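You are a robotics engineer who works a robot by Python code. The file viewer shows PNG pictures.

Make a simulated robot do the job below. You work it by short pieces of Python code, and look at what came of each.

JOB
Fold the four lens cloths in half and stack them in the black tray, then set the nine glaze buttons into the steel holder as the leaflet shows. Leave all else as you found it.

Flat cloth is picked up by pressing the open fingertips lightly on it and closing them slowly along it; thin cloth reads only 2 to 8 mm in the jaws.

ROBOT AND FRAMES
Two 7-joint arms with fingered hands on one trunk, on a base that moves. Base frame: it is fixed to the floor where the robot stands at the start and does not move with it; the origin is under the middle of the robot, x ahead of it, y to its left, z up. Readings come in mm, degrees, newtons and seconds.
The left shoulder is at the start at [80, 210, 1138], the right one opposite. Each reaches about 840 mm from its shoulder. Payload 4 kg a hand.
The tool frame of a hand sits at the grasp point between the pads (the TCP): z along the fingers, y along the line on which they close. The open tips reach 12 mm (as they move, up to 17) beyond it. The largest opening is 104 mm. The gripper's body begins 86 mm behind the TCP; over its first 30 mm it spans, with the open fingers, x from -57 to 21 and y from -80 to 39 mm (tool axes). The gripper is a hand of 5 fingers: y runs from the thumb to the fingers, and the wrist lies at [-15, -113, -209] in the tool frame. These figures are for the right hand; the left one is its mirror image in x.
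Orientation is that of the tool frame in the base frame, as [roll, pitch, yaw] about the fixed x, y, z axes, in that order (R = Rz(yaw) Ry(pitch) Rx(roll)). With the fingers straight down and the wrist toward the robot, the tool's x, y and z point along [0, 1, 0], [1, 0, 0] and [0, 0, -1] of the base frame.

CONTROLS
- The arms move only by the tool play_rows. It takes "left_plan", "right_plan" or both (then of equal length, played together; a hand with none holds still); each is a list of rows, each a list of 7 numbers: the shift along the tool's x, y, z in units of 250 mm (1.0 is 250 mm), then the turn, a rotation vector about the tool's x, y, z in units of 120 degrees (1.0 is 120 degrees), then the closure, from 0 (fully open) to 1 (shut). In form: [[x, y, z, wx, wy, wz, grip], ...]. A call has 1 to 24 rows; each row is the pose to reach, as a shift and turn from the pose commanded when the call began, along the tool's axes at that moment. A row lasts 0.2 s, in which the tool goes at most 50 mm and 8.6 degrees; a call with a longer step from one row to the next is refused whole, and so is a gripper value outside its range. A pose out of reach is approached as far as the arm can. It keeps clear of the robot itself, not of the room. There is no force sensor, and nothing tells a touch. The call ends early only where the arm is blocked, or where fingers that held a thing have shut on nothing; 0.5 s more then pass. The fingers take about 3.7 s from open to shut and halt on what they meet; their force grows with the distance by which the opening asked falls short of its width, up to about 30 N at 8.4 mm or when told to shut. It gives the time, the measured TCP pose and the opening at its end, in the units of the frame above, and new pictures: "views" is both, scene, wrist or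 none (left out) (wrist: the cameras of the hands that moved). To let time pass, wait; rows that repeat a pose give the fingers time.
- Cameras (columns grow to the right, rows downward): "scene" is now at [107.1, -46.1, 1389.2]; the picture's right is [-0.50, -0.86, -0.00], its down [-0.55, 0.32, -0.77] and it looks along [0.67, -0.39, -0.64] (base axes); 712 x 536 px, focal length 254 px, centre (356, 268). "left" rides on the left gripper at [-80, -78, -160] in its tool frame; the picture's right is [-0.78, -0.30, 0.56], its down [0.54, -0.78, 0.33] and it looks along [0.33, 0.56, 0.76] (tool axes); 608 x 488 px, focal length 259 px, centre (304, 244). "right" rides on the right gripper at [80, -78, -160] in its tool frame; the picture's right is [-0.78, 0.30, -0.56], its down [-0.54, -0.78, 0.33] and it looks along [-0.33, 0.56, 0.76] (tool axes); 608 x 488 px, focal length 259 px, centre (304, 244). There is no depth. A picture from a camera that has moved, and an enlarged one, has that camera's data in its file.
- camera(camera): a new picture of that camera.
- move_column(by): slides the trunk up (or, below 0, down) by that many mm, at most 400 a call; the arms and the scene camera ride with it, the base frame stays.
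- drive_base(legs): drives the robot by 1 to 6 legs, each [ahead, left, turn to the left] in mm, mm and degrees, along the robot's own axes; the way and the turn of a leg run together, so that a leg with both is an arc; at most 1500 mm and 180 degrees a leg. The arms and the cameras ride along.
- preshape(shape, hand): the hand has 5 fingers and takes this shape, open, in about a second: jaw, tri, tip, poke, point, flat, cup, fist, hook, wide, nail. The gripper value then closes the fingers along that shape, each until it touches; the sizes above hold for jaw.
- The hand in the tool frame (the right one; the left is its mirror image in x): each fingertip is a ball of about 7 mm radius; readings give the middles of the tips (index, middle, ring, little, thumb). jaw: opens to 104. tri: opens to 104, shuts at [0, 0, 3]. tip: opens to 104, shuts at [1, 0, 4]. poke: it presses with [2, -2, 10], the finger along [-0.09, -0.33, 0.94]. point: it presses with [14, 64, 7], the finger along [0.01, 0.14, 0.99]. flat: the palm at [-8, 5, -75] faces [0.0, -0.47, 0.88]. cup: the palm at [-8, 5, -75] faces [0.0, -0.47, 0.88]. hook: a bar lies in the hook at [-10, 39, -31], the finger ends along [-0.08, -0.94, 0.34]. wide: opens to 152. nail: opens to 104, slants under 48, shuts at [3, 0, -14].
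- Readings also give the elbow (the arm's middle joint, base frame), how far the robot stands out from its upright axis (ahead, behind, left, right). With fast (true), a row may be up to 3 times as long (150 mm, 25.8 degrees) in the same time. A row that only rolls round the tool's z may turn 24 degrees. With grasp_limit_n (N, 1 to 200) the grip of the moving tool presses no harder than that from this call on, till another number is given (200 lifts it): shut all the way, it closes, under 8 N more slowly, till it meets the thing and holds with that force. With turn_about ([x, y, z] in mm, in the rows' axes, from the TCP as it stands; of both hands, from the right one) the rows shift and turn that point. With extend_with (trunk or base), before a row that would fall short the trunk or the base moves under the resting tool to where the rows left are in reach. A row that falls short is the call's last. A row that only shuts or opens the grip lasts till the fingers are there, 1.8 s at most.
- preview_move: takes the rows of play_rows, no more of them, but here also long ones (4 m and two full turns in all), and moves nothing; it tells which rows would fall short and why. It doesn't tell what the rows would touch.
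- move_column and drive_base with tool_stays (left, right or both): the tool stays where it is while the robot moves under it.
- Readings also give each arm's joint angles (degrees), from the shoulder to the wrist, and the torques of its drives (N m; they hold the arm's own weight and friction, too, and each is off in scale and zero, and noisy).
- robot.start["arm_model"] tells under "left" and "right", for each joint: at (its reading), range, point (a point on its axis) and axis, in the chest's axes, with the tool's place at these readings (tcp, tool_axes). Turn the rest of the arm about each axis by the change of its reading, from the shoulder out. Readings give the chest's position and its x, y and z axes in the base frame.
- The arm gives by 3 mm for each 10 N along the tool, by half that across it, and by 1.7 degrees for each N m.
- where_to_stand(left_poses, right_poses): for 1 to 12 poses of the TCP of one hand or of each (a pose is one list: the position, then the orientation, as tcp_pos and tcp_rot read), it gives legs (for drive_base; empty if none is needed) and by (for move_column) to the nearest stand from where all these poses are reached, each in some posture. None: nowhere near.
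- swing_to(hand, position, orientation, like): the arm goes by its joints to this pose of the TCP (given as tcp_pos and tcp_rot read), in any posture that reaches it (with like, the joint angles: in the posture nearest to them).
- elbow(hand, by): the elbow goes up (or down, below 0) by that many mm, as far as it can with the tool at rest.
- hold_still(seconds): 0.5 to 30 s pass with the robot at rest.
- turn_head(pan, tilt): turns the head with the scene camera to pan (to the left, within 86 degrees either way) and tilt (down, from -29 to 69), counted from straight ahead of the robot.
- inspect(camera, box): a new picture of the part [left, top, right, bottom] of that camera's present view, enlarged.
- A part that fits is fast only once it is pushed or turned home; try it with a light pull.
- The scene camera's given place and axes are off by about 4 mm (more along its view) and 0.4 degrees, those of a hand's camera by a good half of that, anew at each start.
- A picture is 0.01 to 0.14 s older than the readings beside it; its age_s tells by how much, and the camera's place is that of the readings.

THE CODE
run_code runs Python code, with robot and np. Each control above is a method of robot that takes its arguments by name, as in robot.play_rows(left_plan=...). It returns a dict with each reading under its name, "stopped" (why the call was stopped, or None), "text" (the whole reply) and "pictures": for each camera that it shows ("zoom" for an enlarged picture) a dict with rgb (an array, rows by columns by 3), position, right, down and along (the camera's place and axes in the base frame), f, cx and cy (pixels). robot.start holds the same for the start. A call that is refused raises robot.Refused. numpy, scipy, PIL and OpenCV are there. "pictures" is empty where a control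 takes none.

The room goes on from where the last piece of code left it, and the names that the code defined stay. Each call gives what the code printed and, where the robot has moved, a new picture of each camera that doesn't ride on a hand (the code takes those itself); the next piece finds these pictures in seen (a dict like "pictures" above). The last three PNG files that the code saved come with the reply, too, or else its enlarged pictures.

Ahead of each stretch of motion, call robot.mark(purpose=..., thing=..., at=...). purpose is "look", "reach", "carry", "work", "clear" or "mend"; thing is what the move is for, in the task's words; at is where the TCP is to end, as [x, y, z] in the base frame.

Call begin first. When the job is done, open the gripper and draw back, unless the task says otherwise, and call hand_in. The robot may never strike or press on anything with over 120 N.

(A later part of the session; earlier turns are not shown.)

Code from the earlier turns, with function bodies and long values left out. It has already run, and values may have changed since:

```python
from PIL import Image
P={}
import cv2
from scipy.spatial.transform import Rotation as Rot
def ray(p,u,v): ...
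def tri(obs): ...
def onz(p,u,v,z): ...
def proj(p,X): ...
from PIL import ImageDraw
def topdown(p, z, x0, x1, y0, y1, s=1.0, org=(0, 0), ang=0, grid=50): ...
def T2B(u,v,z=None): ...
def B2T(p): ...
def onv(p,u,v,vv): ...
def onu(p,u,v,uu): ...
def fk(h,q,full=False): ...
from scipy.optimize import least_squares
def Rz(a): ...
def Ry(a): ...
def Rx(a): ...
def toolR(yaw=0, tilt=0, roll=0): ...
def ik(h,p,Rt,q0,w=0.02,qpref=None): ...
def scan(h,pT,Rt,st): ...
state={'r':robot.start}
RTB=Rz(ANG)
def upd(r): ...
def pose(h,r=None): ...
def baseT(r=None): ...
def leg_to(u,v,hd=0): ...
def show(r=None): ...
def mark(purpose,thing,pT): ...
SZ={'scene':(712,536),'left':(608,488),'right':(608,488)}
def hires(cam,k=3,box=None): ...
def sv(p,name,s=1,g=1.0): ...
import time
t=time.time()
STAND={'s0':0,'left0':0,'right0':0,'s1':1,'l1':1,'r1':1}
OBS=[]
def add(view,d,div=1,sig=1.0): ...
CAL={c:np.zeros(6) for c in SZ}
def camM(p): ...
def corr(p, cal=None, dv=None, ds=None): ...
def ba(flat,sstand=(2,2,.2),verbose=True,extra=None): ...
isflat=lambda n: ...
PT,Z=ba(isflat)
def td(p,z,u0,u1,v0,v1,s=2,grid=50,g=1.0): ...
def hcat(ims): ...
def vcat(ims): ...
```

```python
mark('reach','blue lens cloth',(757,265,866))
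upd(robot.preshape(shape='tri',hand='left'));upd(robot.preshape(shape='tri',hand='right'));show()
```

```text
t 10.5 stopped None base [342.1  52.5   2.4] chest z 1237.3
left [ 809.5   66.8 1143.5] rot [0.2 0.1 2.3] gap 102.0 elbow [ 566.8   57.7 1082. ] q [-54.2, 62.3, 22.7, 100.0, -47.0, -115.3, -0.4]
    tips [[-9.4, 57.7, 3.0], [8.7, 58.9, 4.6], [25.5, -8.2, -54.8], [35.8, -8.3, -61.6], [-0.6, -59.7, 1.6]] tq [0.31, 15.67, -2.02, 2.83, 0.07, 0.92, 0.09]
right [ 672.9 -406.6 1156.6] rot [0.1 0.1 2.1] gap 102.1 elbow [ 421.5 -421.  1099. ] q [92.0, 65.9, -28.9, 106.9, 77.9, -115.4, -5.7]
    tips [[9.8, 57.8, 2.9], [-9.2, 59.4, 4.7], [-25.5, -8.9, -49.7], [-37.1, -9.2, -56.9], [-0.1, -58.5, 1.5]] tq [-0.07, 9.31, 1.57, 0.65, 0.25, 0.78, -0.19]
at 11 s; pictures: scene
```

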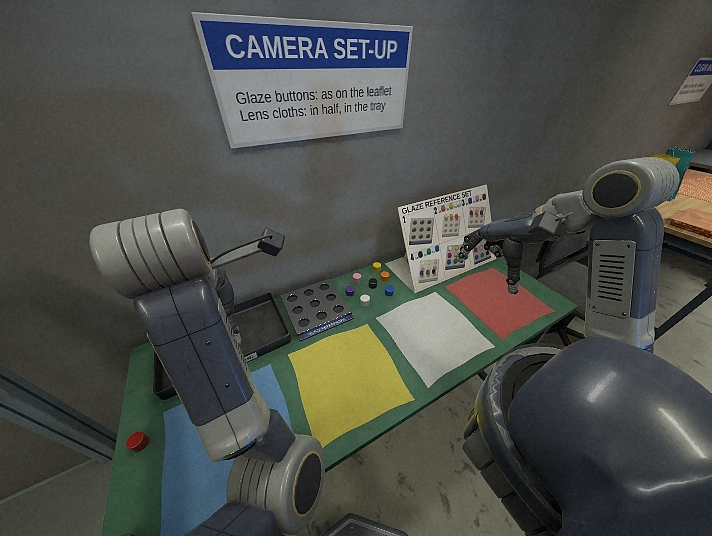

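```python
from scipy.interpolate import BSpline
CMD={};GR={'left':0.0,'right':0.0}
def sync(h=None):
    for k in ([h] if h else ['left','right']): CMD[k]=pose(k)
sync()
def rows_for(h,path):
    p0,R0=CMD[h];rows=[]
    for p,Rm,g in path:
        rows.append([float(x) for x in np.r_[R0.T@(np.array(p)-p0)/250,np.degrees(Rot.from_matrix(R0.T@Rm).as_rotvec())/120,np.clip(g,0,1)]])
    return rows
def ease(t,a=0.3,b=0.3):
    # trapezoid-like smooth timing
    s=np.linspace(0,1,2001);v=np.ones_like(s)
    if a>0: v*=np.where(s<a,0.15+0.85*np.sin(np.pi/2*s/a),1)
    if b>0: v*=np.where(s>1-b,0.1+0.9*np.sin(np.pi/2*(1-s)/b),1)
    c=np.r_[0,np.cumsum((v[1:]+v[:-1])/2)];return np.interp(t,s,c/c[-1])
def curve(ctrl,n,R0,R1,g0,g1,a=0.3,b=0.3,rw=(0,1),gw=(0,1),deg=2):
    ctrl=np.array(ctrl,float);k=min(deg,len(ctrl)-1);m=len(ctrl)
    kn=np.r_[np.zeros(k),np.linspace(0,1,m-k+1),np.ones(k)]
    C=BSpline(kn,ctrl,k)(np.linspace(0,1,600));Ls=np.r_[0,np.cumsum(np.linalg.norm(np.diff(C,axis=0),axis=1))]+np.linspace(0,1e-6,600)
    t=np.arange(1,n+1)/n;s=ease(t,a,b);rv=Rot.from_matrix(R0.T@R1).as_rotvec();out=[]
    for ti,si in zip(t,s):
        p=np.array([np.interp(si*Ls[-1],Ls,C[:,j]) for j in range(3)])
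        fr=ease(np.clip((ti-rw[0])/(rw[1]-rw[0]),0,1),.25,.25);fg=np.clip((ti-gw[0])/(gw[1]-gw[0]),0,1)
        out.append((p,R0@Rot.from_rotvec(rv*fr).as_matrix(),g0+(g1-g0)*fg))
    return out
def steps(h,path):
    ps=[CMD[h][0]]+[p for p,_,_ in path];Rs=[CMD[h][1]]+[r for _,r,_ in path]
    return max(np.linalg.norm(b-a) for a,b in zip(ps,ps[1:])),max(np.degrees(Rot.from_matrix(a.T@b).magnitude()) for a,b in zip(Rs,Rs[1:]))
def preview(**paths):
    r=robot.preview_move(**{h+'_plan':rows_for(h,p) for h,p in paths.items()})
    print({h:np.round(steps(h,p),1) for h,p in paths.items()},r['text']);return r
def play(left=None,right=None,quiet=False,**kw):
    paths={h:p for h,p in dict(left=left,right=right).items() if p is not None}
    r=upd(robot.play_rows(**{h+'_plan':rows_for(h,p) for h,p in paths.items()},**kw))
    for h,p in paths.items():
        CMD[h]=(np.array(p[-1][0],float),p[-1][1]);GR[h]=p[-1][2]
    if r['stopped']:
        print('STOPPED',r['text']);sync()
    if not quiet:
        show()
        for h in paths: print(h,'err',pose(h)[0]-CMD[h][0],np.degrees(Rot.from_matrix(pose(h)[1]@CMD[h][1].T).as_rotvec()))
    return r
def handR(h,yaw=0,tilt=0,splay=5,lean=3):
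    s=1 if h=='left' else -1
    return toolR(yaw-s*splay,tilt,-s*lean)
print(handR('left')@[-80,-78,-160],handR('right')@[80,-78,-160])
pl=np.array([755,266,905.]);pr=np.array([758,50,905.])
G0=0.55
pL=curve([CMD['left'][0],[770,266,1030],pl],17,CMD['left'][1],handR('left'),0,G0,gw=(0,.8))
pR=curve([CMD['right'][0],[740,20,1080],pr],17,CMD['right'][1],handR('right'),0,G0,gw=(0,.8))
print([round(float(a[0][1]-b[0][1])) for a,b in zip(pL,pR)])
preview(left=pL,right=pR)
```

```text
[-83.9 -64.4 164. ] [-83.9  64.4 164. ]
[468, 458, 444, 427, 408, 388, 369, 349, 328, 308, 287, 267, 248, 233, 223, 218, 216]
{'left': array([24. ,  0.6]), 'right': array([40.4,  0.3])} every row is in reach
left fingertips at the last pose, as now bent (base frame): [[847.0, -65.0, 903.0], [856.0, -50.0, 901.0], [805.0, -2.0, 959.0], [810.0, 8.0, 965.0], [746.0, -4.0, 903.0]]
right fingertips at the last pose, as now bent (base frame): [[780.0, -240.0, 903.0], [776.0, -258.0, 902.0], [706.0, -256.0, 955.0], [702.0, -268.0, 961.0], [666.0, -215.0, 904.0]]
at 11 s; pictures: scene
```

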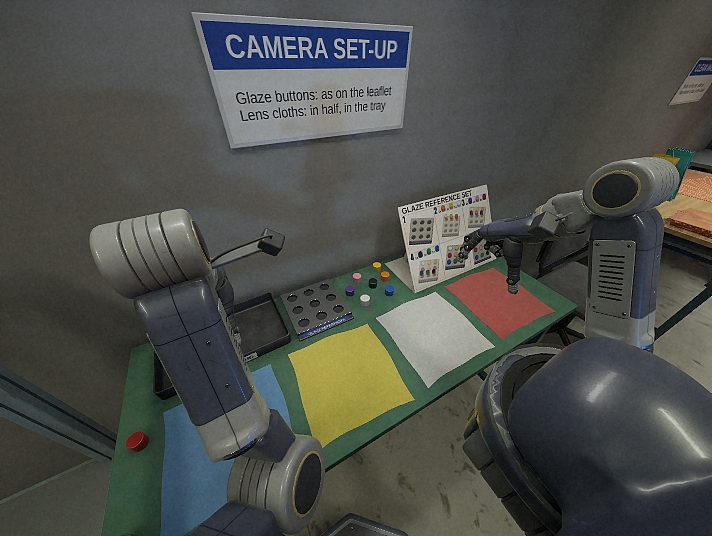

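```python
def chain(h,pts,yaws=None):
    return [(np.array(p,float),handR(h,0 if yaws is None else yaws[i]),1) for i,p in enumerate(pts)]
cl=chain('left',[(770,266,1030),pl,(755,266,866),(800,255,1000),(950,245,1000),(1066,246,872)])
cr=chain('right',[(740,-60,1060),pr,(758,50,866),(803,39,1000),(959,29,1000),(1075,30,872)])
r=preview(left=cl,right=cr)
if 'every row is in reach' in r['text']:
    mark('reach','blue lens cloth',pl)
    play(left=pL,right=pR)
    P['l2']=hires('left',2.5);P['r2']=hires('right',2.5);sv(P['l2'],'a.png');sv(P['r2'],'b.png')
```

```text
{'left': array([232.6,   8. ]), 'right': array([366. ,   4.1])} every row is in reach
left fingertips at the last pose, as now bent (base frame): [[1129.0, -199.0, 870.0], [1138.0, -183.0, 868.0], [1086.0, -136.0, 926.0], [1091.0, -126.0, 933.0], [1027.0, -138.0, 871.0]]
right fingertips at the last pose, as now bent (base frame): [[1068.0, -376.0, 871.0], [1063.0, -393.0, 869.0], [994.0, -392.0, 922.0], [989.0, -403.0, 928.0], [953.0, -351.0, 871.0]]
t 14.9 stopped None base [342.1  52.6   2.4] chest z 1237.7
left [753.9 266.2 905.3] rot [-3.   0.3 -5.1] gap 46.6 elbow [ 464.4   87.9 1000. ] q [-70.3, 37.0, 98.6, 120.9, -8.8, -87.5, -47.2]
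    tips [[-7.6, 31.0, 3.4], [9.1, 31.0, 4.3], [25.1, -7.2, -55.5], [35.8, -8.3, -61.6], [0.6, -31.1, 2.8]] tq [0.04, 6.74, -2.37, 6.75, 0.9, 0.54, 0.07]
right [757.7  51.  905.7] rot [2.8 0.1 5.1] gap 46.0 elbow [ 671.2 -282.9 1111. ] q [26.4, 64.2, -103.1, 112.6, 24.2, -84.8, 89.7]
    tips [[7.7, 30.4, 3.6], [-8.4, 29.9, 4.5], [-24.9, -7.6, -56.1], [-37.5, -8.0, -61.9], [0.0, -30.7, 3.6]] tq [0.22, 7.48, 2.94, 2.93, -0.61, 0.03, -0.14]
left err [-1.1  0.2  0.3] [ 0.   0.2 -0.1]
right err [-0.3  1.   0.7] [-0.2 -0.   0.1]
at 15 s; pictures: scene, a.png, b.png
```

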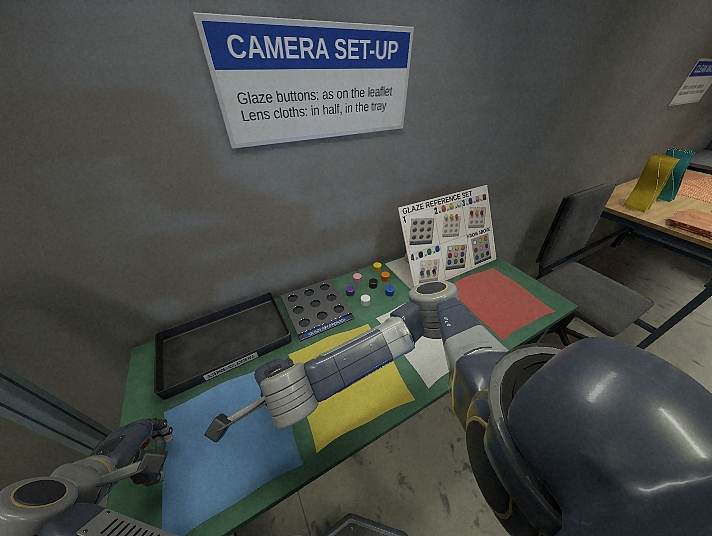

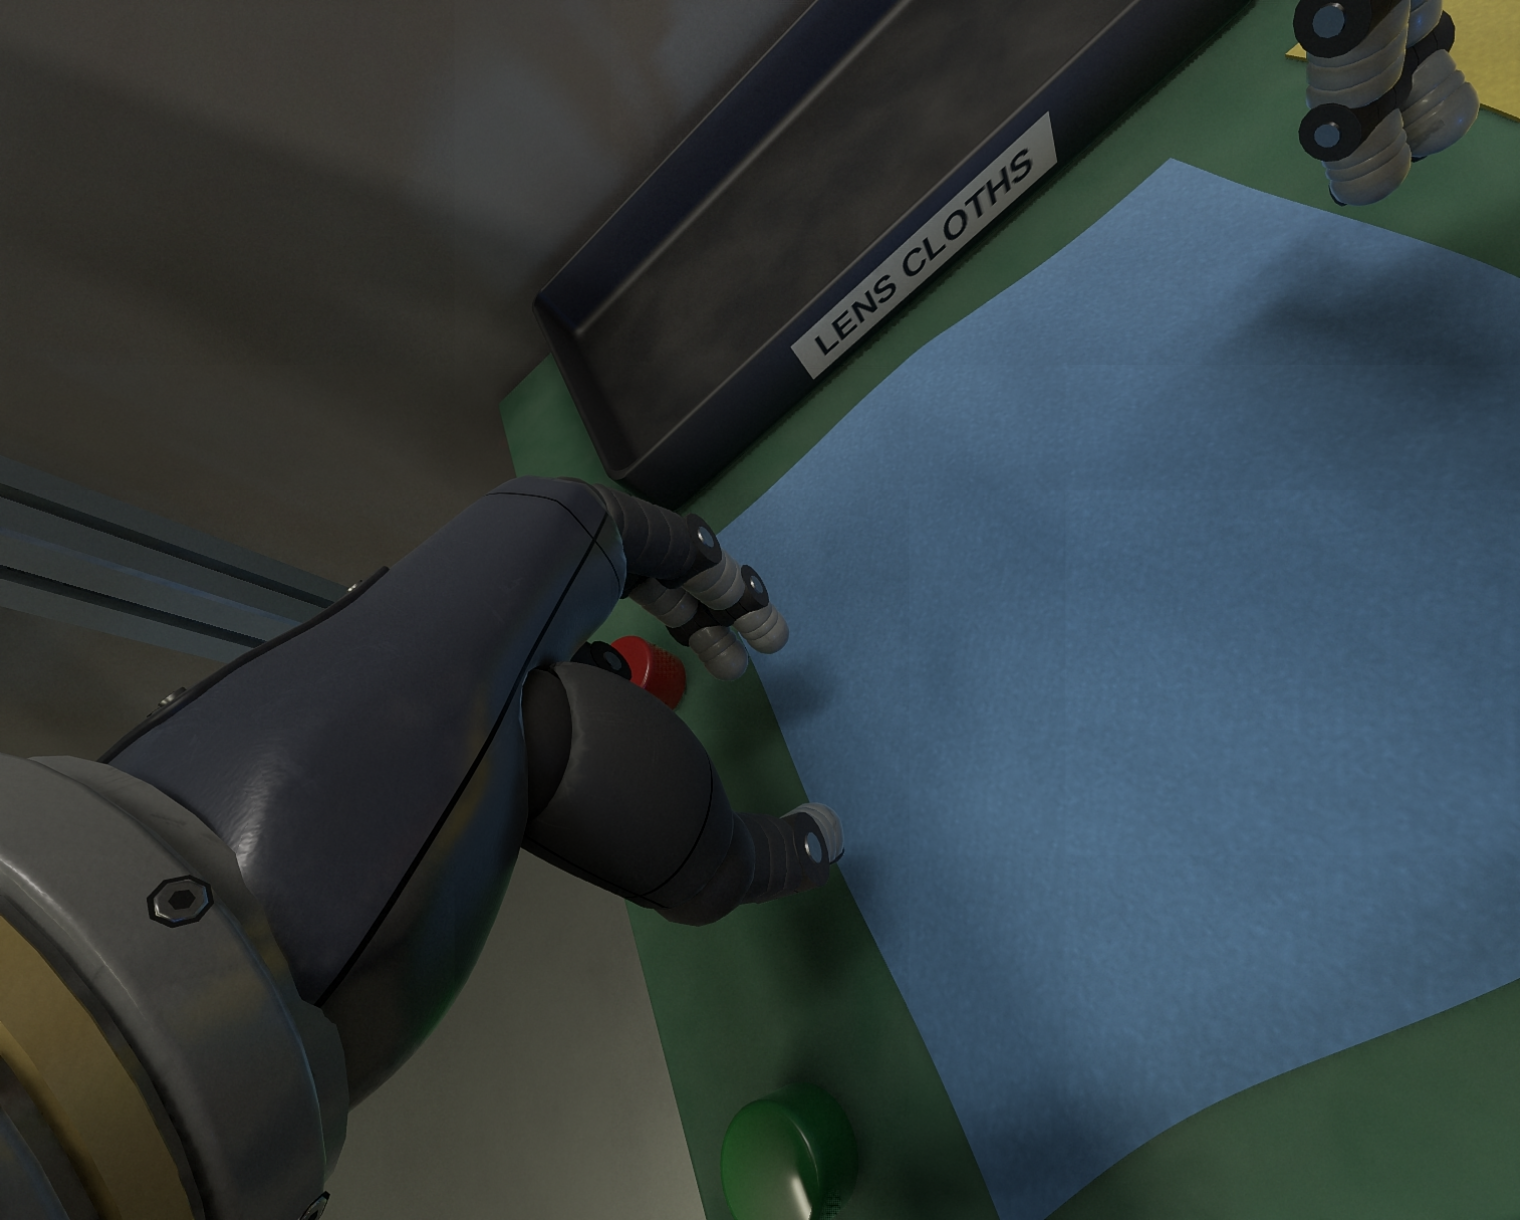

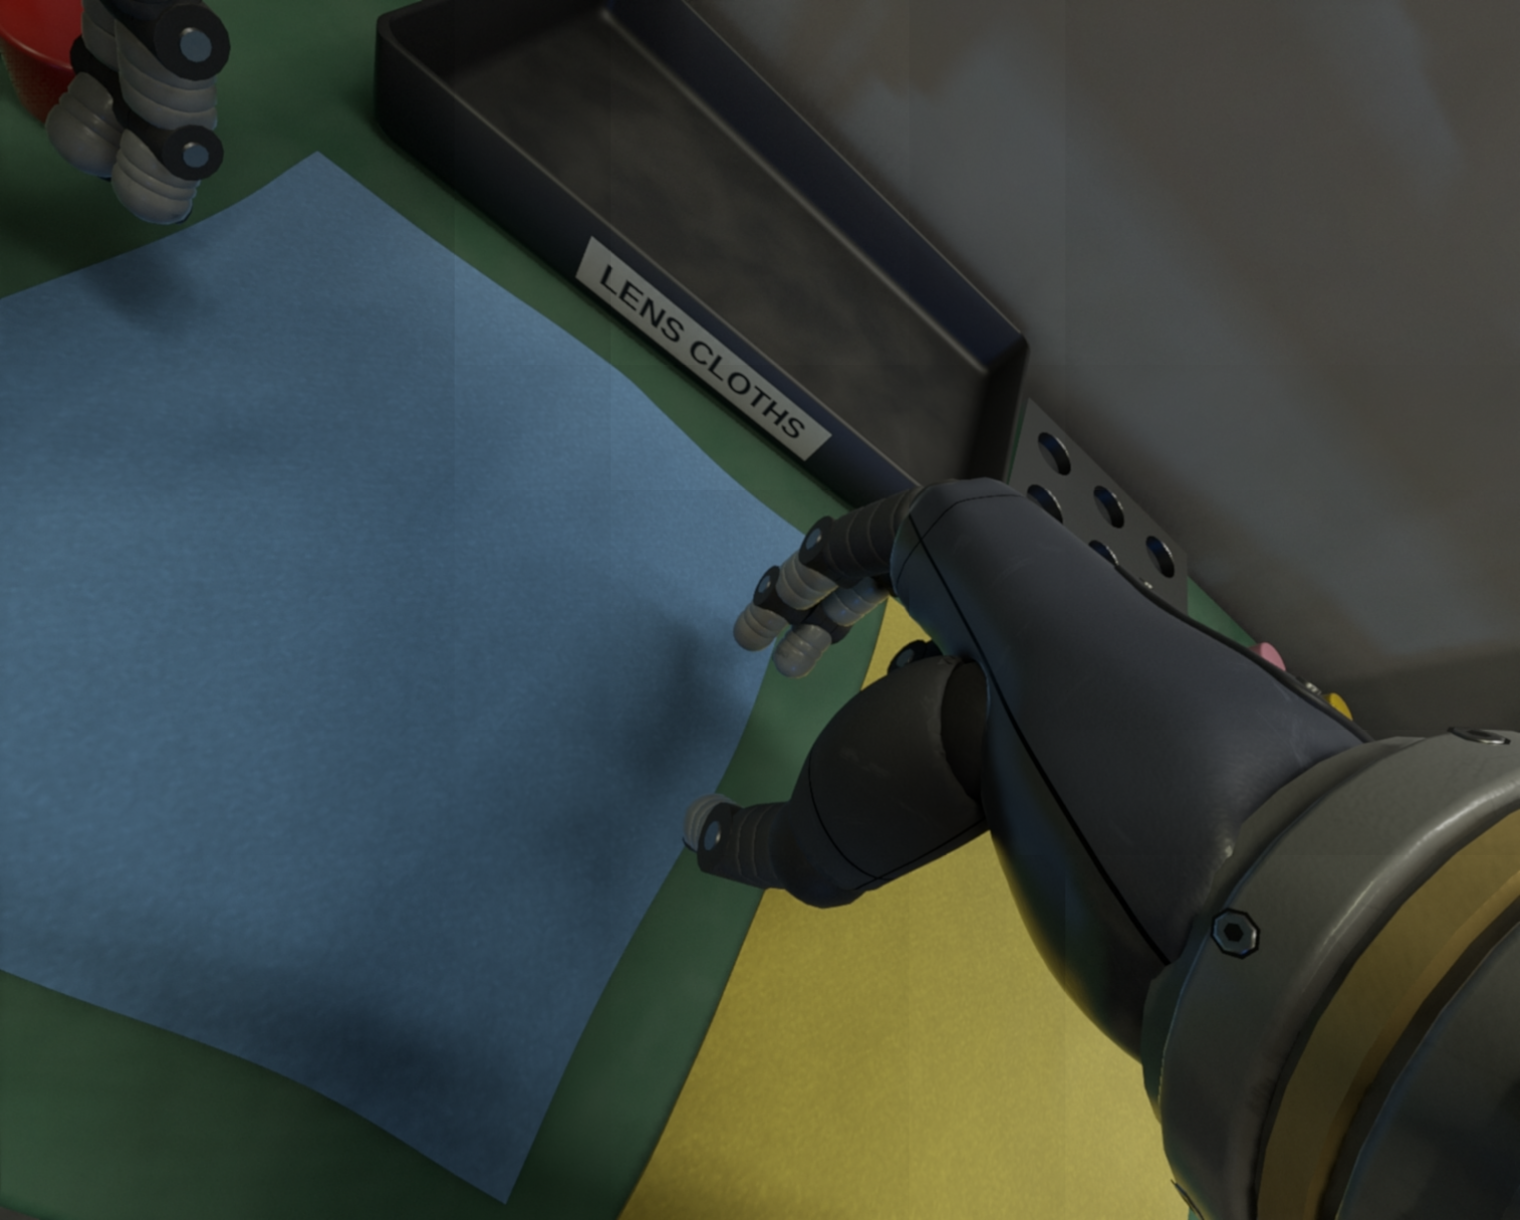

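```python
STAND.update(l2=1,r2=1)
add('l2',dict(bFR=(1171,158),yFL=(1285,55),cTL=(791,346),cBL=(813,380),cTR=(1049,111),cBR=(1057,162)))
add('r2',dict(bFL=(318,151),bNR=(506,1204),h00=(1053,453),h01=(1108,505),h02=(1159,555),cTL=(592,236),cBL=(575,276),cTR=(831,435),cBR=(806,461)))
add('left0',dict(cTL=(687,137),cBL=(697,157),cTR=(826,48),cBR=(831,73)),2,0.7)
PT,Z=ba(isflat)
for k in ['bFL','bFR','bNL','bNR','h00','h22','cBL','cTL']: print(k,PT[k])
def tips(h,r=None):
    r=r or state['r'];p,Rm=pose(h,r);return p+np.array(r[h+'_fingertips'])@Rm.T
def overlay(p,balls,name=None,box=None,s=1,g=0.7):
    q=corr(p);a=(255*(p['rgb']/255.)**g).astype(np.uint8);I=Image.fromarray(a)
    if box is None: box=(0,0,I.width,I.height)
    I=I.crop(box).resize((int((box[2]-box[0])*s),int((box[3]-box[1])*s)),Image.LANCZOS);d=ImageDraw.Draw(I)
    for c,rad in balls:
        n=c-q['position'];n/=np.linalg.norm(n);e1=np.cross(n,[0,0,1.]);e1/=np.linalg.norm(e1);e2=np.cross(n,e1)
        t=np.linspace(0,2*np.pi,40)[:,None];uv=(proj(q,c+rad*(np.cos(t)*e1+np.sin(t)*e2))-box[:2])*s
        d.line([tuple(x) for x in uv],fill=(255,255,0))
    if name: I.save(name)
    return I
B=[(c,7) for h in ['left','right'] for c in tips(h)[[0,1,4]]]
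vcat([hcat([overlay(P['l2'],B,box=(650,570,900,880),s=2),overlay(P['l2'],B,box=(1270,0,1520,310),s=2)]),hcat([overlay(P['r2'],B,box=(630,570,880,880),s=2),overlay(P['r2'],B,box=(0,0,250,310),s=2)])]).save('a.png')
```

```text
cost 17.472390014002496 Z [853.64 870.59] [1.71 1.87]
[[-1.45 -0.81  0.9   0.2   0.38  0.08]
 [-0.24  0.04  2.13 -0.04 -0.05 -0.02]
 [ 0.3   0.89 -1.64  0.02 -0.06 -0.08]]
[[1.73 1.84 1.83 0.13 0.12 0.1 ]
 [1.32 1.28 1.76 0.1  0.13 0.1 ]
 [1.26 1.29 1.7  0.11 0.09 0.09]]
stands [0, 1] [[-0.59 -0.1  -0.02]
 [ 0.    0.    0.  ]]
l1 rms 0.28 max 0.6 [ 0.04  0.09  0.19 -0.03 -0.02  0.  ]
l2 rms 0.12 max 0.3 [-0.16 -0.15 -0.05  0.02 -0.01 -0.02]
left0 rms 0.23 max 0.5 [ 0.1   0.07 -0.06  0.    0.02  0.01]
r1 rms 0.34 max 0.8 [ 0.1   0.16 -0.11  0.01 -0.03 -0.01]
r2 rms 0.3 max 0.6 [-0.02  0.   -0.13  0.01  0.03  0.01]
right0 rms 0.37 max 1.0 [-0.05 -0.09  0.17 -0.01 -0.01 -0.01]
s0 rms 0.35 max 1.1 [-0.01  0.07 -0.05 -0.02  0.01 -0.  ]
s1 rms 0.34 max 0.8 [-0.03 -0.09  0.06  0.03  0.01  0.01]
bFL [880.  288.1 853.7]
bFR [885.1  38.7 853.5]
bNL [629.4 284.4 853.6]
bNR [632.5  36.  853.8]
h00 [1077.8  -84.3  870.6]
h22 [ 961.9 -200.9  870.6]
cBL [913.3 194.6 859.5]
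cTL [912.6 193.9 882.6]
at 15 s; pictures: a.png
```

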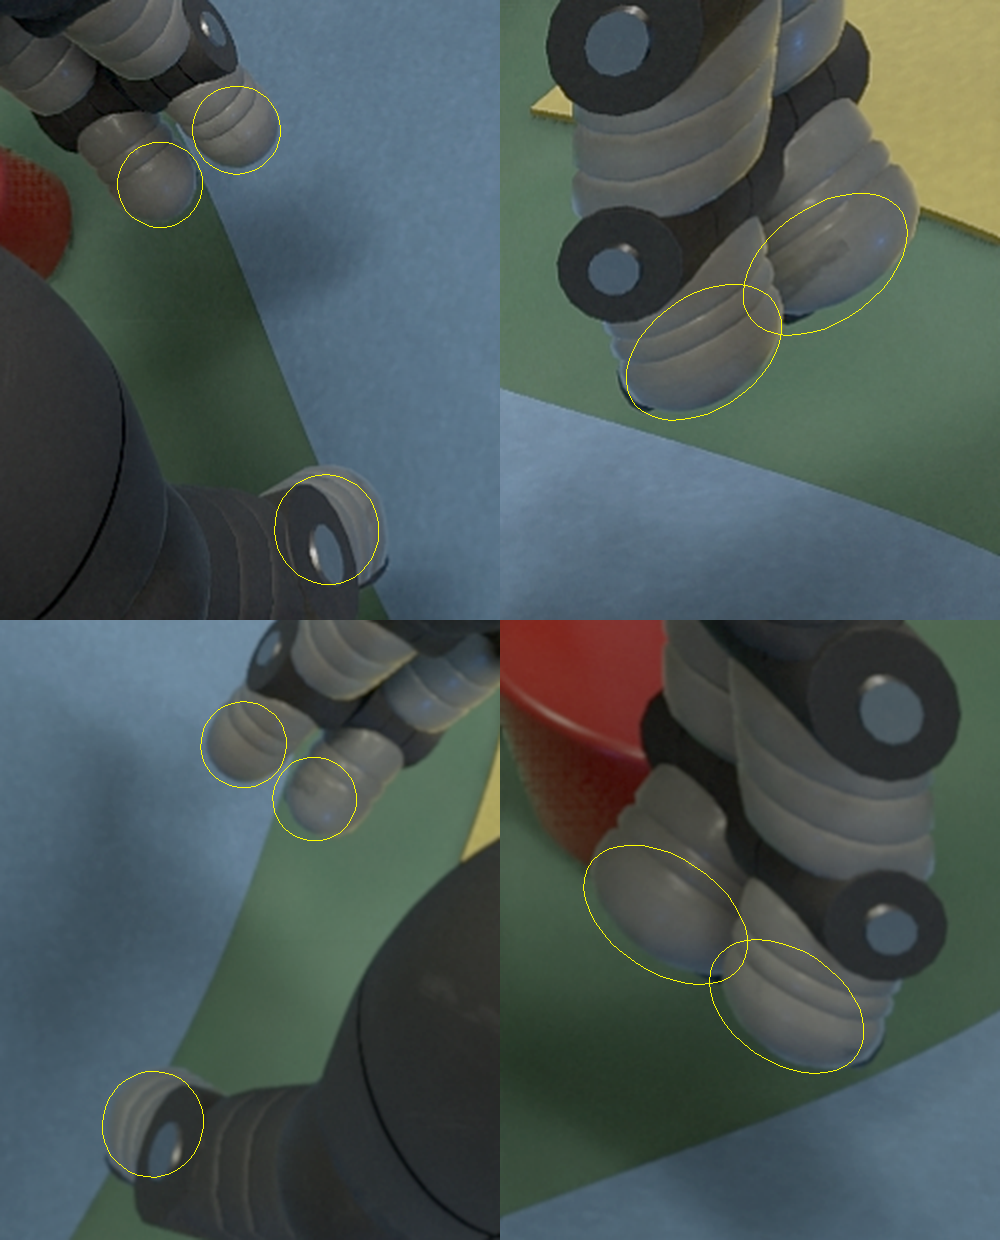

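```python
sync()
def line(h,p,n,Rm=None,g=None,a=0.3,b=0.5,**k):
    return curve([CMD[h][0],p],n,CMD[h][1],CMD[h][1] if Rm is None else Rm,GR[h],GR[h] if g is None else g,a,b,**k)
mark('reach','blue lens cloth',(755,266,862.5))
play(left=line('left',[755,266,862.5],5,handR('left'),0.62,b=0.8,gw=(0,.4)),right=line('right',[758.5,50,862.5],5,handR('right'),0.62,b=0.8,gw=(0,.4)))
def z2(cam,box,k=4):
    return hires(cam,k,box)
BX={'left':(240,210,392,332+30),'right':(216,210,368,332+30)}
def pair(name='a.png',k=4,g=0.7):
    ims=[]
    for h in ['left','right']:
        p=hires(h,k,BX[h]);P['last'+h]=p;ims.append(overlay(p,[],g=g))
    hcat(ims).save(name)
pair()
```

```text
t 16.5 stopped None base [342.1  52.5   2.4] chest z 1236.8
left [755.3 266.  862.6] rot [-3.2 -0.1 -5. ] gap 39.4 elbow [444.7  88.7 996. ] q [-76.3, 35.3, 108.1, 116.0, -3.8, -79.1, -49.2]
    tips [[-8.3, 27.1, 3.5], [9.1, 27.7, 3.7], [25.1, -7.2, -55.5], [36.0, -6.5, -60.8], [-0.1, -26.6, 2.9]] tq [0.51, 5.86, -2.31, 6.8, 0.62, 0.5, 0.09]
right [758.1  50.2 863.3] rot [ 3.2 -0.2  5.1] gap 37.5 elbow [ 661.5 -285.7 1096. ] q [27.7, 60.7, -109.3, 108.5, 18.3, -79.1, 92.1]
    tips [[7.3, 26.0, 4.4], [-9.5, 27.3, 4.3], [-24.9, -6.4, -54.7], [-35.7, -7.8, -61.2], [-0.2, -28.6, 3.0]] tq [0.03, 7.13, 2.75, 3.04, -0.55, 0.02, -0.17]
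left err [0.3 0.  0.1] [-0.2 -0.2  0. ]
right err [-0.4  0.2  0.8] [ 0.2 -0.3  0.1]
at 17 s; pictures: scene, a.png
```

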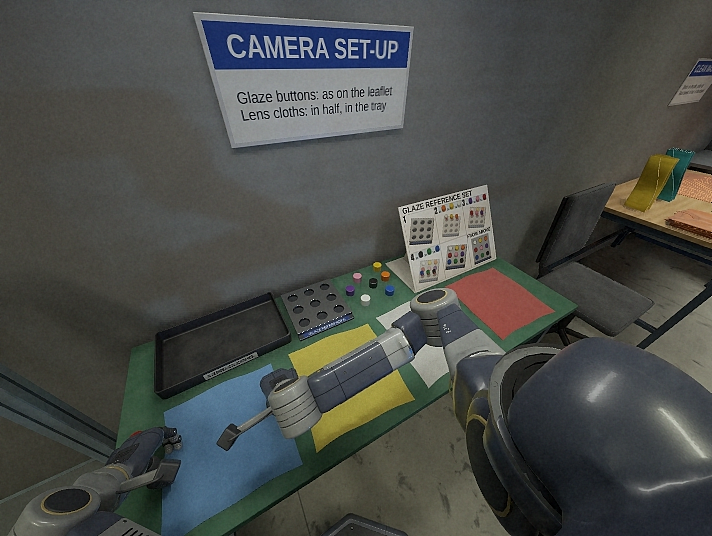

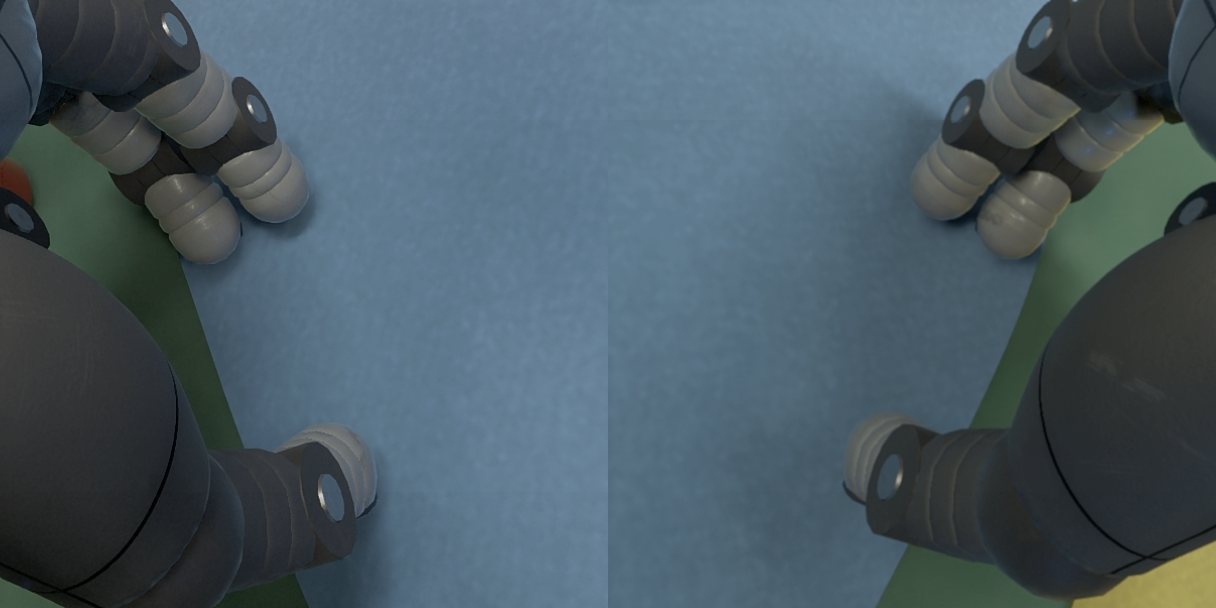

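```python
def jac(h,r=None):
    r=r or state['r'];t,Rm,pts,axs=fk(h,r[h+'_joint angles'],True)
    C=RTB.T@np.array(r['chest axes']).T
    return np.array([C@np.cross(a,t-p)/1000 for p,a in zip(pts,axs)])
def dforce(h,r0,r1=None):
    r1=r1 or state['r'];d=np.array(r1[h+'_joint torques'])-np.array(r0[h+'_joint torques'])
    return -np.linalg.lstsq(jac(h,r1),d,rcond=None)[0]
r0=state['r']
play(left=line('left',[755,266,860],2),right=line('right',[758.5,50,860],2))
for h in ['left','right']: print(h,'force on tool',dforce(h,r0))
pair()
```

```text
t 17.4 stopped None base [342.1  52.5   2.4] chest z 1236.9
left [755.8 265.9 862.7] rot [-3.2 -0.4 -5. ] gap 39.6 elbow [444.7  88.7 996. ] q [-76.4, 35.3, 108.2, 115.9, -3.6, -78.7, -49.2]
    tips [[-8.3, 27.1, 3.5], [9.0, 25.5, 3.8], [25.1, -7.2, -55.5], [36.0, -6.5, -60.8], [-0.1, -28.2, 3.1]] tq [0.35, 5.23, -1.7, 5.14, 0.11, 0.27, 0.06]
right [758.6  50.2 863.2] rot [ 3.2 -0.3  5.1] gap 37.6 elbow [ 661.5 -285.7 1096. ] q [27.7, 60.6, -109.3, 108.3, 18.1, -78.9, 92.1]
    tips [[7.3, 26.0, 4.4], [-8.7, 26.1, 4.1], [-24.9, -6.4, -54.7], [-35.7, -7.8, -61.2], [-0.2, -28.6, 3.0]] tq [-0.27, 6.66, 1.75, 2.4, 0.02, -0.09, -0.19]
left err [ 0.8 -0.1  2.7] [-0.2 -0.5  0. ]
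right err [0.1 0.2 3.2] [ 0.2 -0.4  0.1]
left force on tool [-0.9  0.1  5.4]
right force on tool [-0.  -0.2  3.4]
at 17 s; pictures: scene, a.png
```

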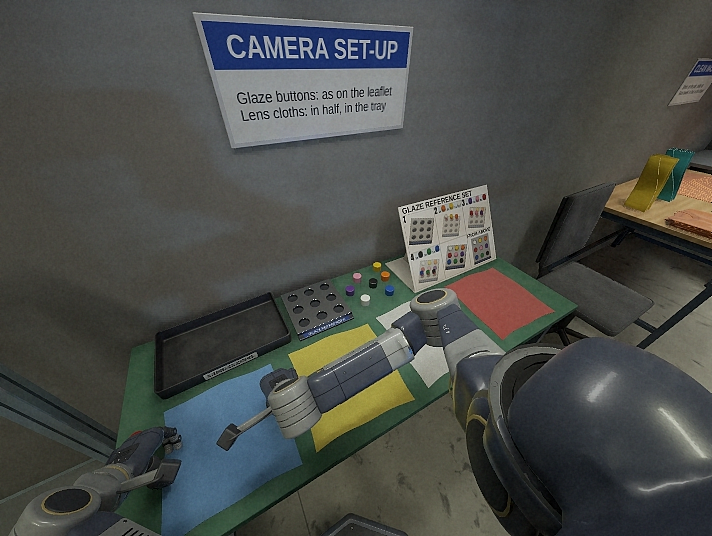

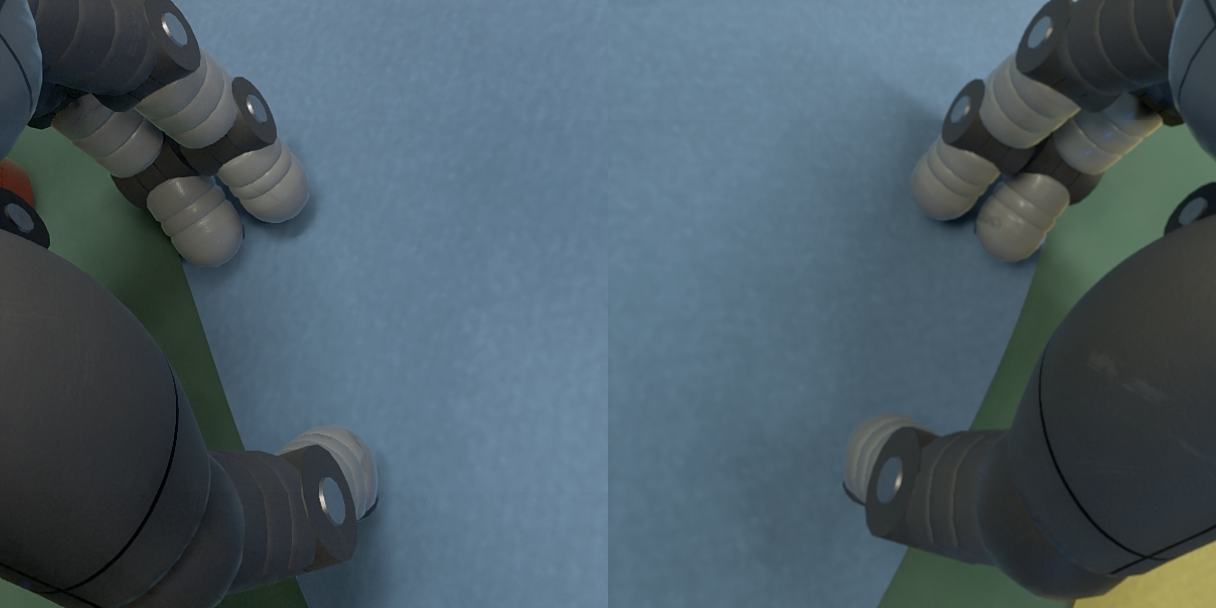

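```python
def handR(h,yaw=0,tilt=1.7,splay=5,lean=1):
    s=1 if h=='left' else -1
    return toolR(yaw-s*splay,tilt,-s*lean)
def pinch(h,p,yaw=0,n=10):
    g0=GR[h];Rm=handR(h,yaw)
    return [(np.array(p,float),Rm,g0)]+[(np.array(p,float),Rm,g0+(1-g0)*(i+1)/n) for i in range(n)]
a=pinch('left',[755,266,859.8]);b=pinch('right',[758.5,50,860.2])
r=preview(left=a,right=b)
if 'every row is in reach' in r['text']:
    mark('work','blue lens cloth',(755,266,860))
    play(left=a,right=b)
    pair()
```

```text
{'left': array([0.2, 2.6]), 'right': array([0.2, 2.6])} every row is in reach
left fingertips at the last pose, as now bent (base frame): [[821.0, -51.0, 857.0], [828.0, -35.0, 857.0], [804.0, -4.0, 914.0], [808.0, 6.0, 920.0], [776.0, -19.0, 856.0]]
right fingertips at the last pose, as now bent (base frame): [[750.0, -233.0, 857.0], [745.0, -249.0, 857.0], [707.0, -256.0, 915.0], [702.0, -266.0, 920.0], [696.0, -225.0, 857.0]]
STOPPED time_s: 19.1
left_tcp_pos: [802.4, -34.0, 863.2]
left_tcp_rot: [178.1, 1.3, 63.2]
left_finger_gap: 35.2
left_shape: tri
left_fingertips: [[-9.2, 24.2, 4.3], [8.7, 24.8, 4.9], [24.4, -6.9, -55.9], [35.7, -7.8, -61.9], [0.1, -24.4, 2.5]]
left_joint angles: [-79.7, 35.8, 110.4, 116.7, -3.5, -75.6, -49.9]
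left_joint torques: [0.25, 5.71, -1.15, 6.35, -0.26, -0.07, 0.0]
left_elbow: [436.0, -82.0, 997.0]
right_tcp_pos: [722.5, -233.0, 863.2]
right_tcp_rot: [179.0, -1.5, 73.4]
right_finger_gap: 34.9
right_shape: tri
right_fingertips: [[7.7, 25.1, 3.6], [-8.9, 25.1, 3.7], [-24.9, -6.4, -54.7], [-35.7, -7.8, -61.2], [0.3, -25.4, 3.1]]
right_joint angles: [25.9, 60.5, -109.2, 108.2, 17.4, -81.4, 92.3]
right_joint torques: [0.3, 7.33, 2.55, 3.17, -0.59, -0.2, -0.12]
right_elbow: [515.0, -504.0, 1095.0]
left joints allow a turn about the tool's z of: [70.0, -60.0]
right joints allow a turn about the tool's z of: [90.0, -70.0]
trunk travel left (down, up): [-612.0, 228.0]
robot x, y, heading: [337.4, -77.7, -19.3]
stands out: [490.0, 270.0, 290.0, 400.0]
chest position: [340.3, -79.8, 1236.7]
chest axes: [[0.9427, -0.3337, -0.0023], [0.3337, 0.9427, 0.0007], [0.002, -0.0014, 1.0]]
head pan, tilt: [-30.2, 39.4]
stopped in row 2 (left hand): the held thing left the tool; the commanded pose is now the measured one
t 19.1 stopped stopped in row 2 (left hand): the held thing left the tool; the commanded pose is now the measured one base [342.2  52.6   2.4] chest z 1236.7
left [758.1 265.1 863.2] rot [-1.4 -1.8 -5.1] gap 35.2 elbow [435.4  85.  997. ] q [-79.7, 35.8, 110.4, 116.7, -3.5, -75.6, -49.9]
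    tips [[-9.2, 24.2, 4.3], [8.7, 24.8, 4.9], [24.4, -6.9, -55.9], [35.7, -7.8, -61.9], [0.1, -24.4, 2.5]] tq [0.25, 5.71, -1.15, 6.35, -0.26, -0.07, 0.0]
right [757.4  50.7 863.2] rot [ 1.5 -0.9  5.1] gap 34.9 elbow [ 664.9 -277.9 1095. ] q [25.9, 60.5, -109.2, 108.2, 17.4, -81.4, 92.3]
    tips [[7.7, 25.1, 3.6], [-8.9, 25.1, 3.7], [-24.9, -6.4, -54.7], [-35.7, -7.8, -61.2], [0.3, -25.4, 3.1]] tq [0.3, 7.33, 2.55, 3.17, -0.59, -0.2, -0.12]
left err [0. 0. 0.] [0. 0. 0.]
right err [0. 0. 0.] [0. 0. 0.]
at 19 s; pictures: scene, a.png
```

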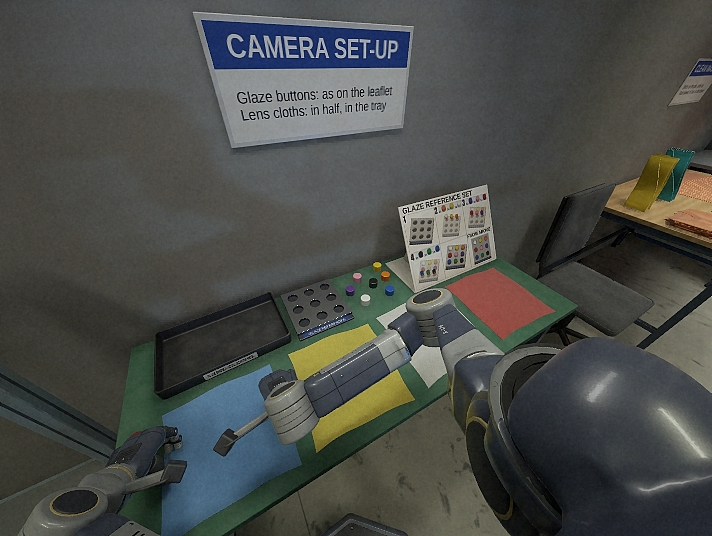

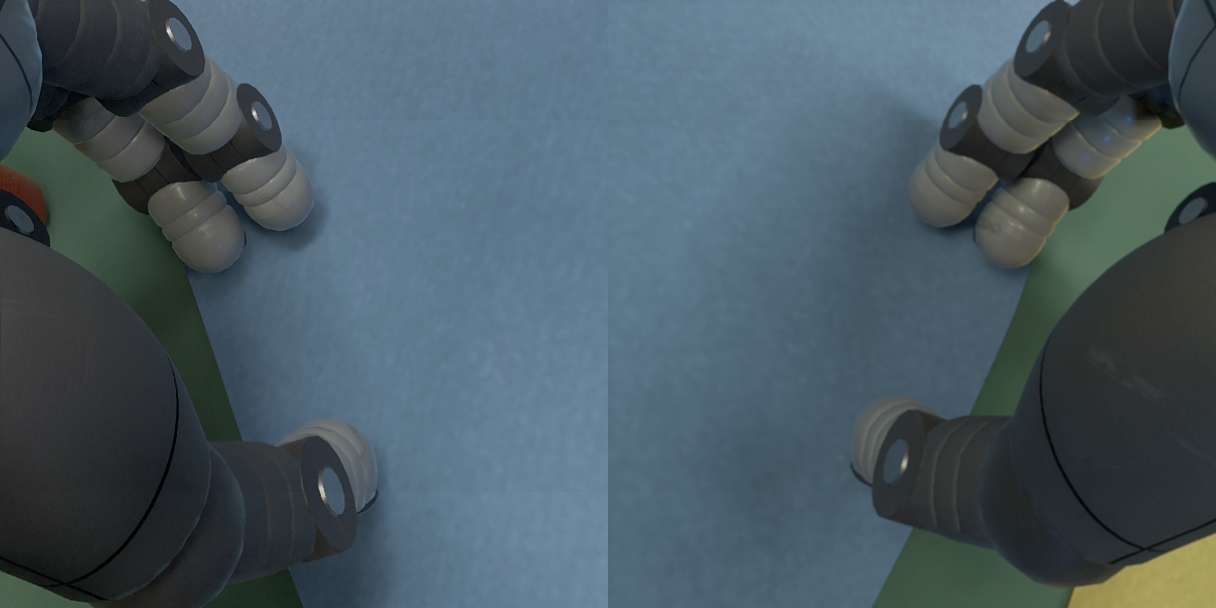

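```python
s=hires('scene',3,(130,280,330,536));l=hires('left',2);rr=hires('right',2)
hcat([td(p,852,600,920,0,330,1.8) for p in (s,l,rr)]).save('a.png')
for h in ['left','right']: print(tips(h)[[0,1,4]])
```

```text
[[781.5 253.7 859.9]
 [783.7 271.4 858.9]
 [733.9 267.3 859.9]]
[[781.8  60.6 860.2]
 [783.3  44.1 859.7]
 [732.2  48.8 859.7]]
at 19 s; pictures: a.png
```

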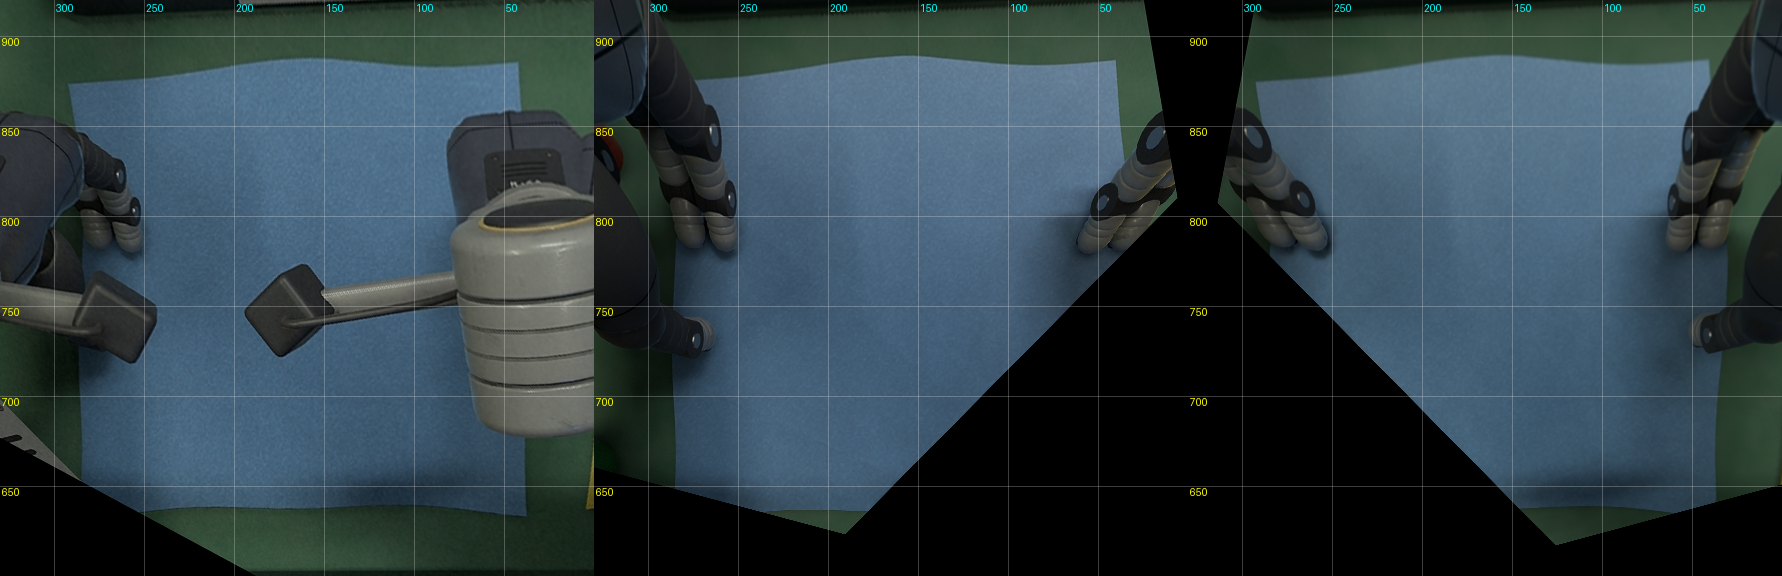

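```python
GR['left']=GR['right']=0.658
def seq(h,pts,yaw=0): return [(np.array(p[:3],float),handR(h,yaw),p[3]) for p in pts]
g=0.658
cl=[(756,265.5,865,g),(753.5,266,865,g),(753.5,266,862,g),(753.5,266,860.5,g)]+[(753.5,266,860.5,x) for x in np.linspace(g,1,9)[1:]]
cr=[(758,50.5,865,g),(759,50,865,g),(759,50,862,g),(759,50,860.5,g)]+[(759,50,860.5,x) for x in np.linspace(g,1,9)[1:]]
mark('work','blue lens cloth',(753.5,266,860.5))
play(left=seq('left',cl),right=seq('right',cr))
pair()
```

```text
STOPPED time_s: 26.9
left_tcp_pos: [798.3, -31.5, 861.9]
left_tcp_rot: [177.8, 0.8, 63.3]
left_finger_gap: 0.0
left_shape: tri
left_fingertips: [[-10.1, 2.4, 4.0], [9.2, -0.2, 2.3], [25.2, -3.6, -65.7], [36.0, -5.1, -70.8], [-1.0, 2.8, 1.7]]
left_joint angles: [-81.5, 36.0, 112.5, 117.4, -3.0, -74.7, -50.6]
left_joint torques: [0.51, 5.87, -2.0, 6.63, 0.43, 0.44, 0.1]
left_elbow: [430.0, -83.0, 999.0]
right_tcp_pos: [724.9, -234.6, 862.9]
right_tcp_rot: [177.9, -1.0, 73.3]
right_finger_gap: 0.0
right_shape: tri
right_fingertips: [[9.2, 3.7, 4.1], [-10.4, -8.3, -1.0], [-25.3, -5.7, -64.9], [-36.2, -6.0, -70.4], [-0.9, 7.3, 0.5]]
right_joint angles: [25.8, 60.4, -109.5, 108.0, 16.1, -81.7, 92.6]
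right_joint torques: [-0.01, 7.22, 2.85, 2.7, -0.71, 0.07, -0.16]
right_elbow: [516.0, -504.0, 1094.0]
left joints allow a turn about the tool's z of: [70.0, -60.0]
right joints allow a turn about the tool's z of: [90.0, -80.0]
trunk travel left (down, up): [-612.0, 228.0]
robot x, y, heading: [337.3, -77.6, -19.3]
stands out: [460.0, 270.0, 290.0, 400.0]
chest position: [339.8, -79.3, 1236.6]
chest axes: [[0.9427, -0.3335, -0.0019], [0.3335, 0.9427, 0.0004], [0.0017, -0.001, 1.0]]
head pan, tilt: [-30.2, 39.4]
stopped in row 12 (right hand): the held thing left the tool; the commanded pose is now the measured one
t 26.9 stopped stopped in row 12 (right hand): the held thing left the tool; the commanded pose is now the measured one base [342.1  52.6   2.4] chest z 1236.6
left [753.4 265.9 861.9] rot [-0.9 -2.2 -5. ] gap 0.0 elbow [430.2  81.9 999. ] q [-81.5, 36.0, 112.5, 117.4, -3.0, -74.7, -50.6]
    tips [[-10.1, 2.4, 4.0], [9.2, -0.2, 2.3], [25.2, -3.6, -65.7], [36.0, -5.1, -70.8], [-1.0, 2.8, 1.7]] tq [0.51, 5.87, -2.0, 6.63, 0.43, 0.44, 0.1]
right [760.3  50.1 862.9] rot [ 1.1 -2.1  5. ] gap 0.0 elbow [ 665.8 -277.5 1094. ] q [25.8, 60.4, -109.5, 108.0, 16.1, -81.7, 92.6]
    tips [[9.2, 3.7, 4.1], [-10.4, -8.3, -1.0], [-25.3, -5.7, -64.9], [-36.2, -6.0, -70.4], [-0.9, 7.3, 0.5]] tq [-0.01, 7.22, 2.85, 2.7, -0.71, 0.07, -0.16]
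left err [0. 0. 0.] [0. 0. 0.]
right err [0. 0. 0.] [0. 0. 0.]
at 28 s; pictures: scene, a.png
```

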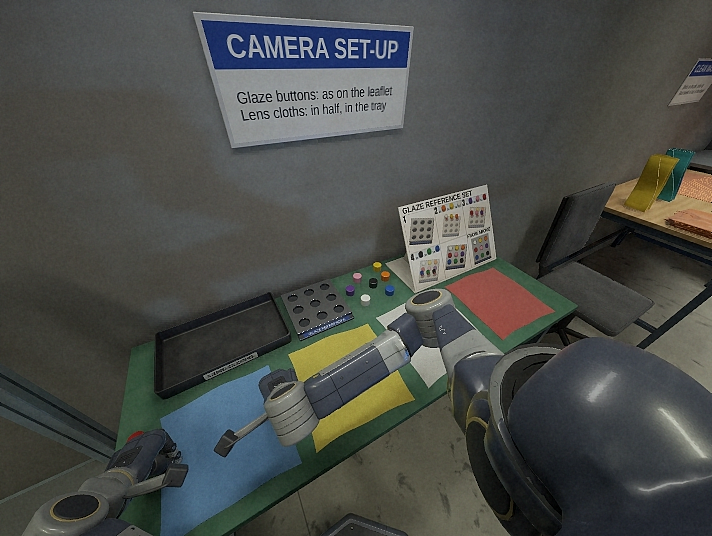

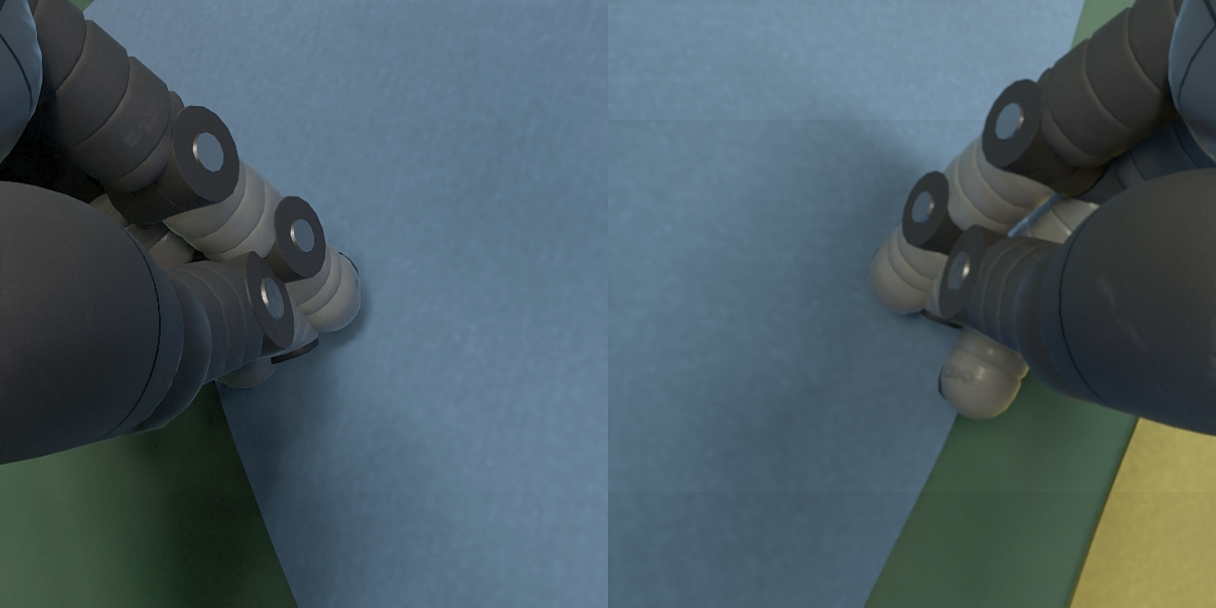

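```python
s=hires('scene',3,(130,280,330,536));l=hires('left',2);rr=hires('right',2)
hcat([td(p,852,600,920,0,330,1.8) for p in (s,l,rr)]).save('a.png')
sv(l,'b.png',g=.7);sv(rr,'c.png',g=.7)
for h in ['left','right']: print(tips(h)[[0,1,4]])
```

```text
[[755.  255.6 858.1]
 [754.1 275.  859.5]
 [756.1 264.6 860.3]]
[[763.3  59.6 859.1]
 [752.9  39.  863.4]
 [767.6  49.8 862.7]]
at 32 s; pictures: a.png, b.png, c.png
```

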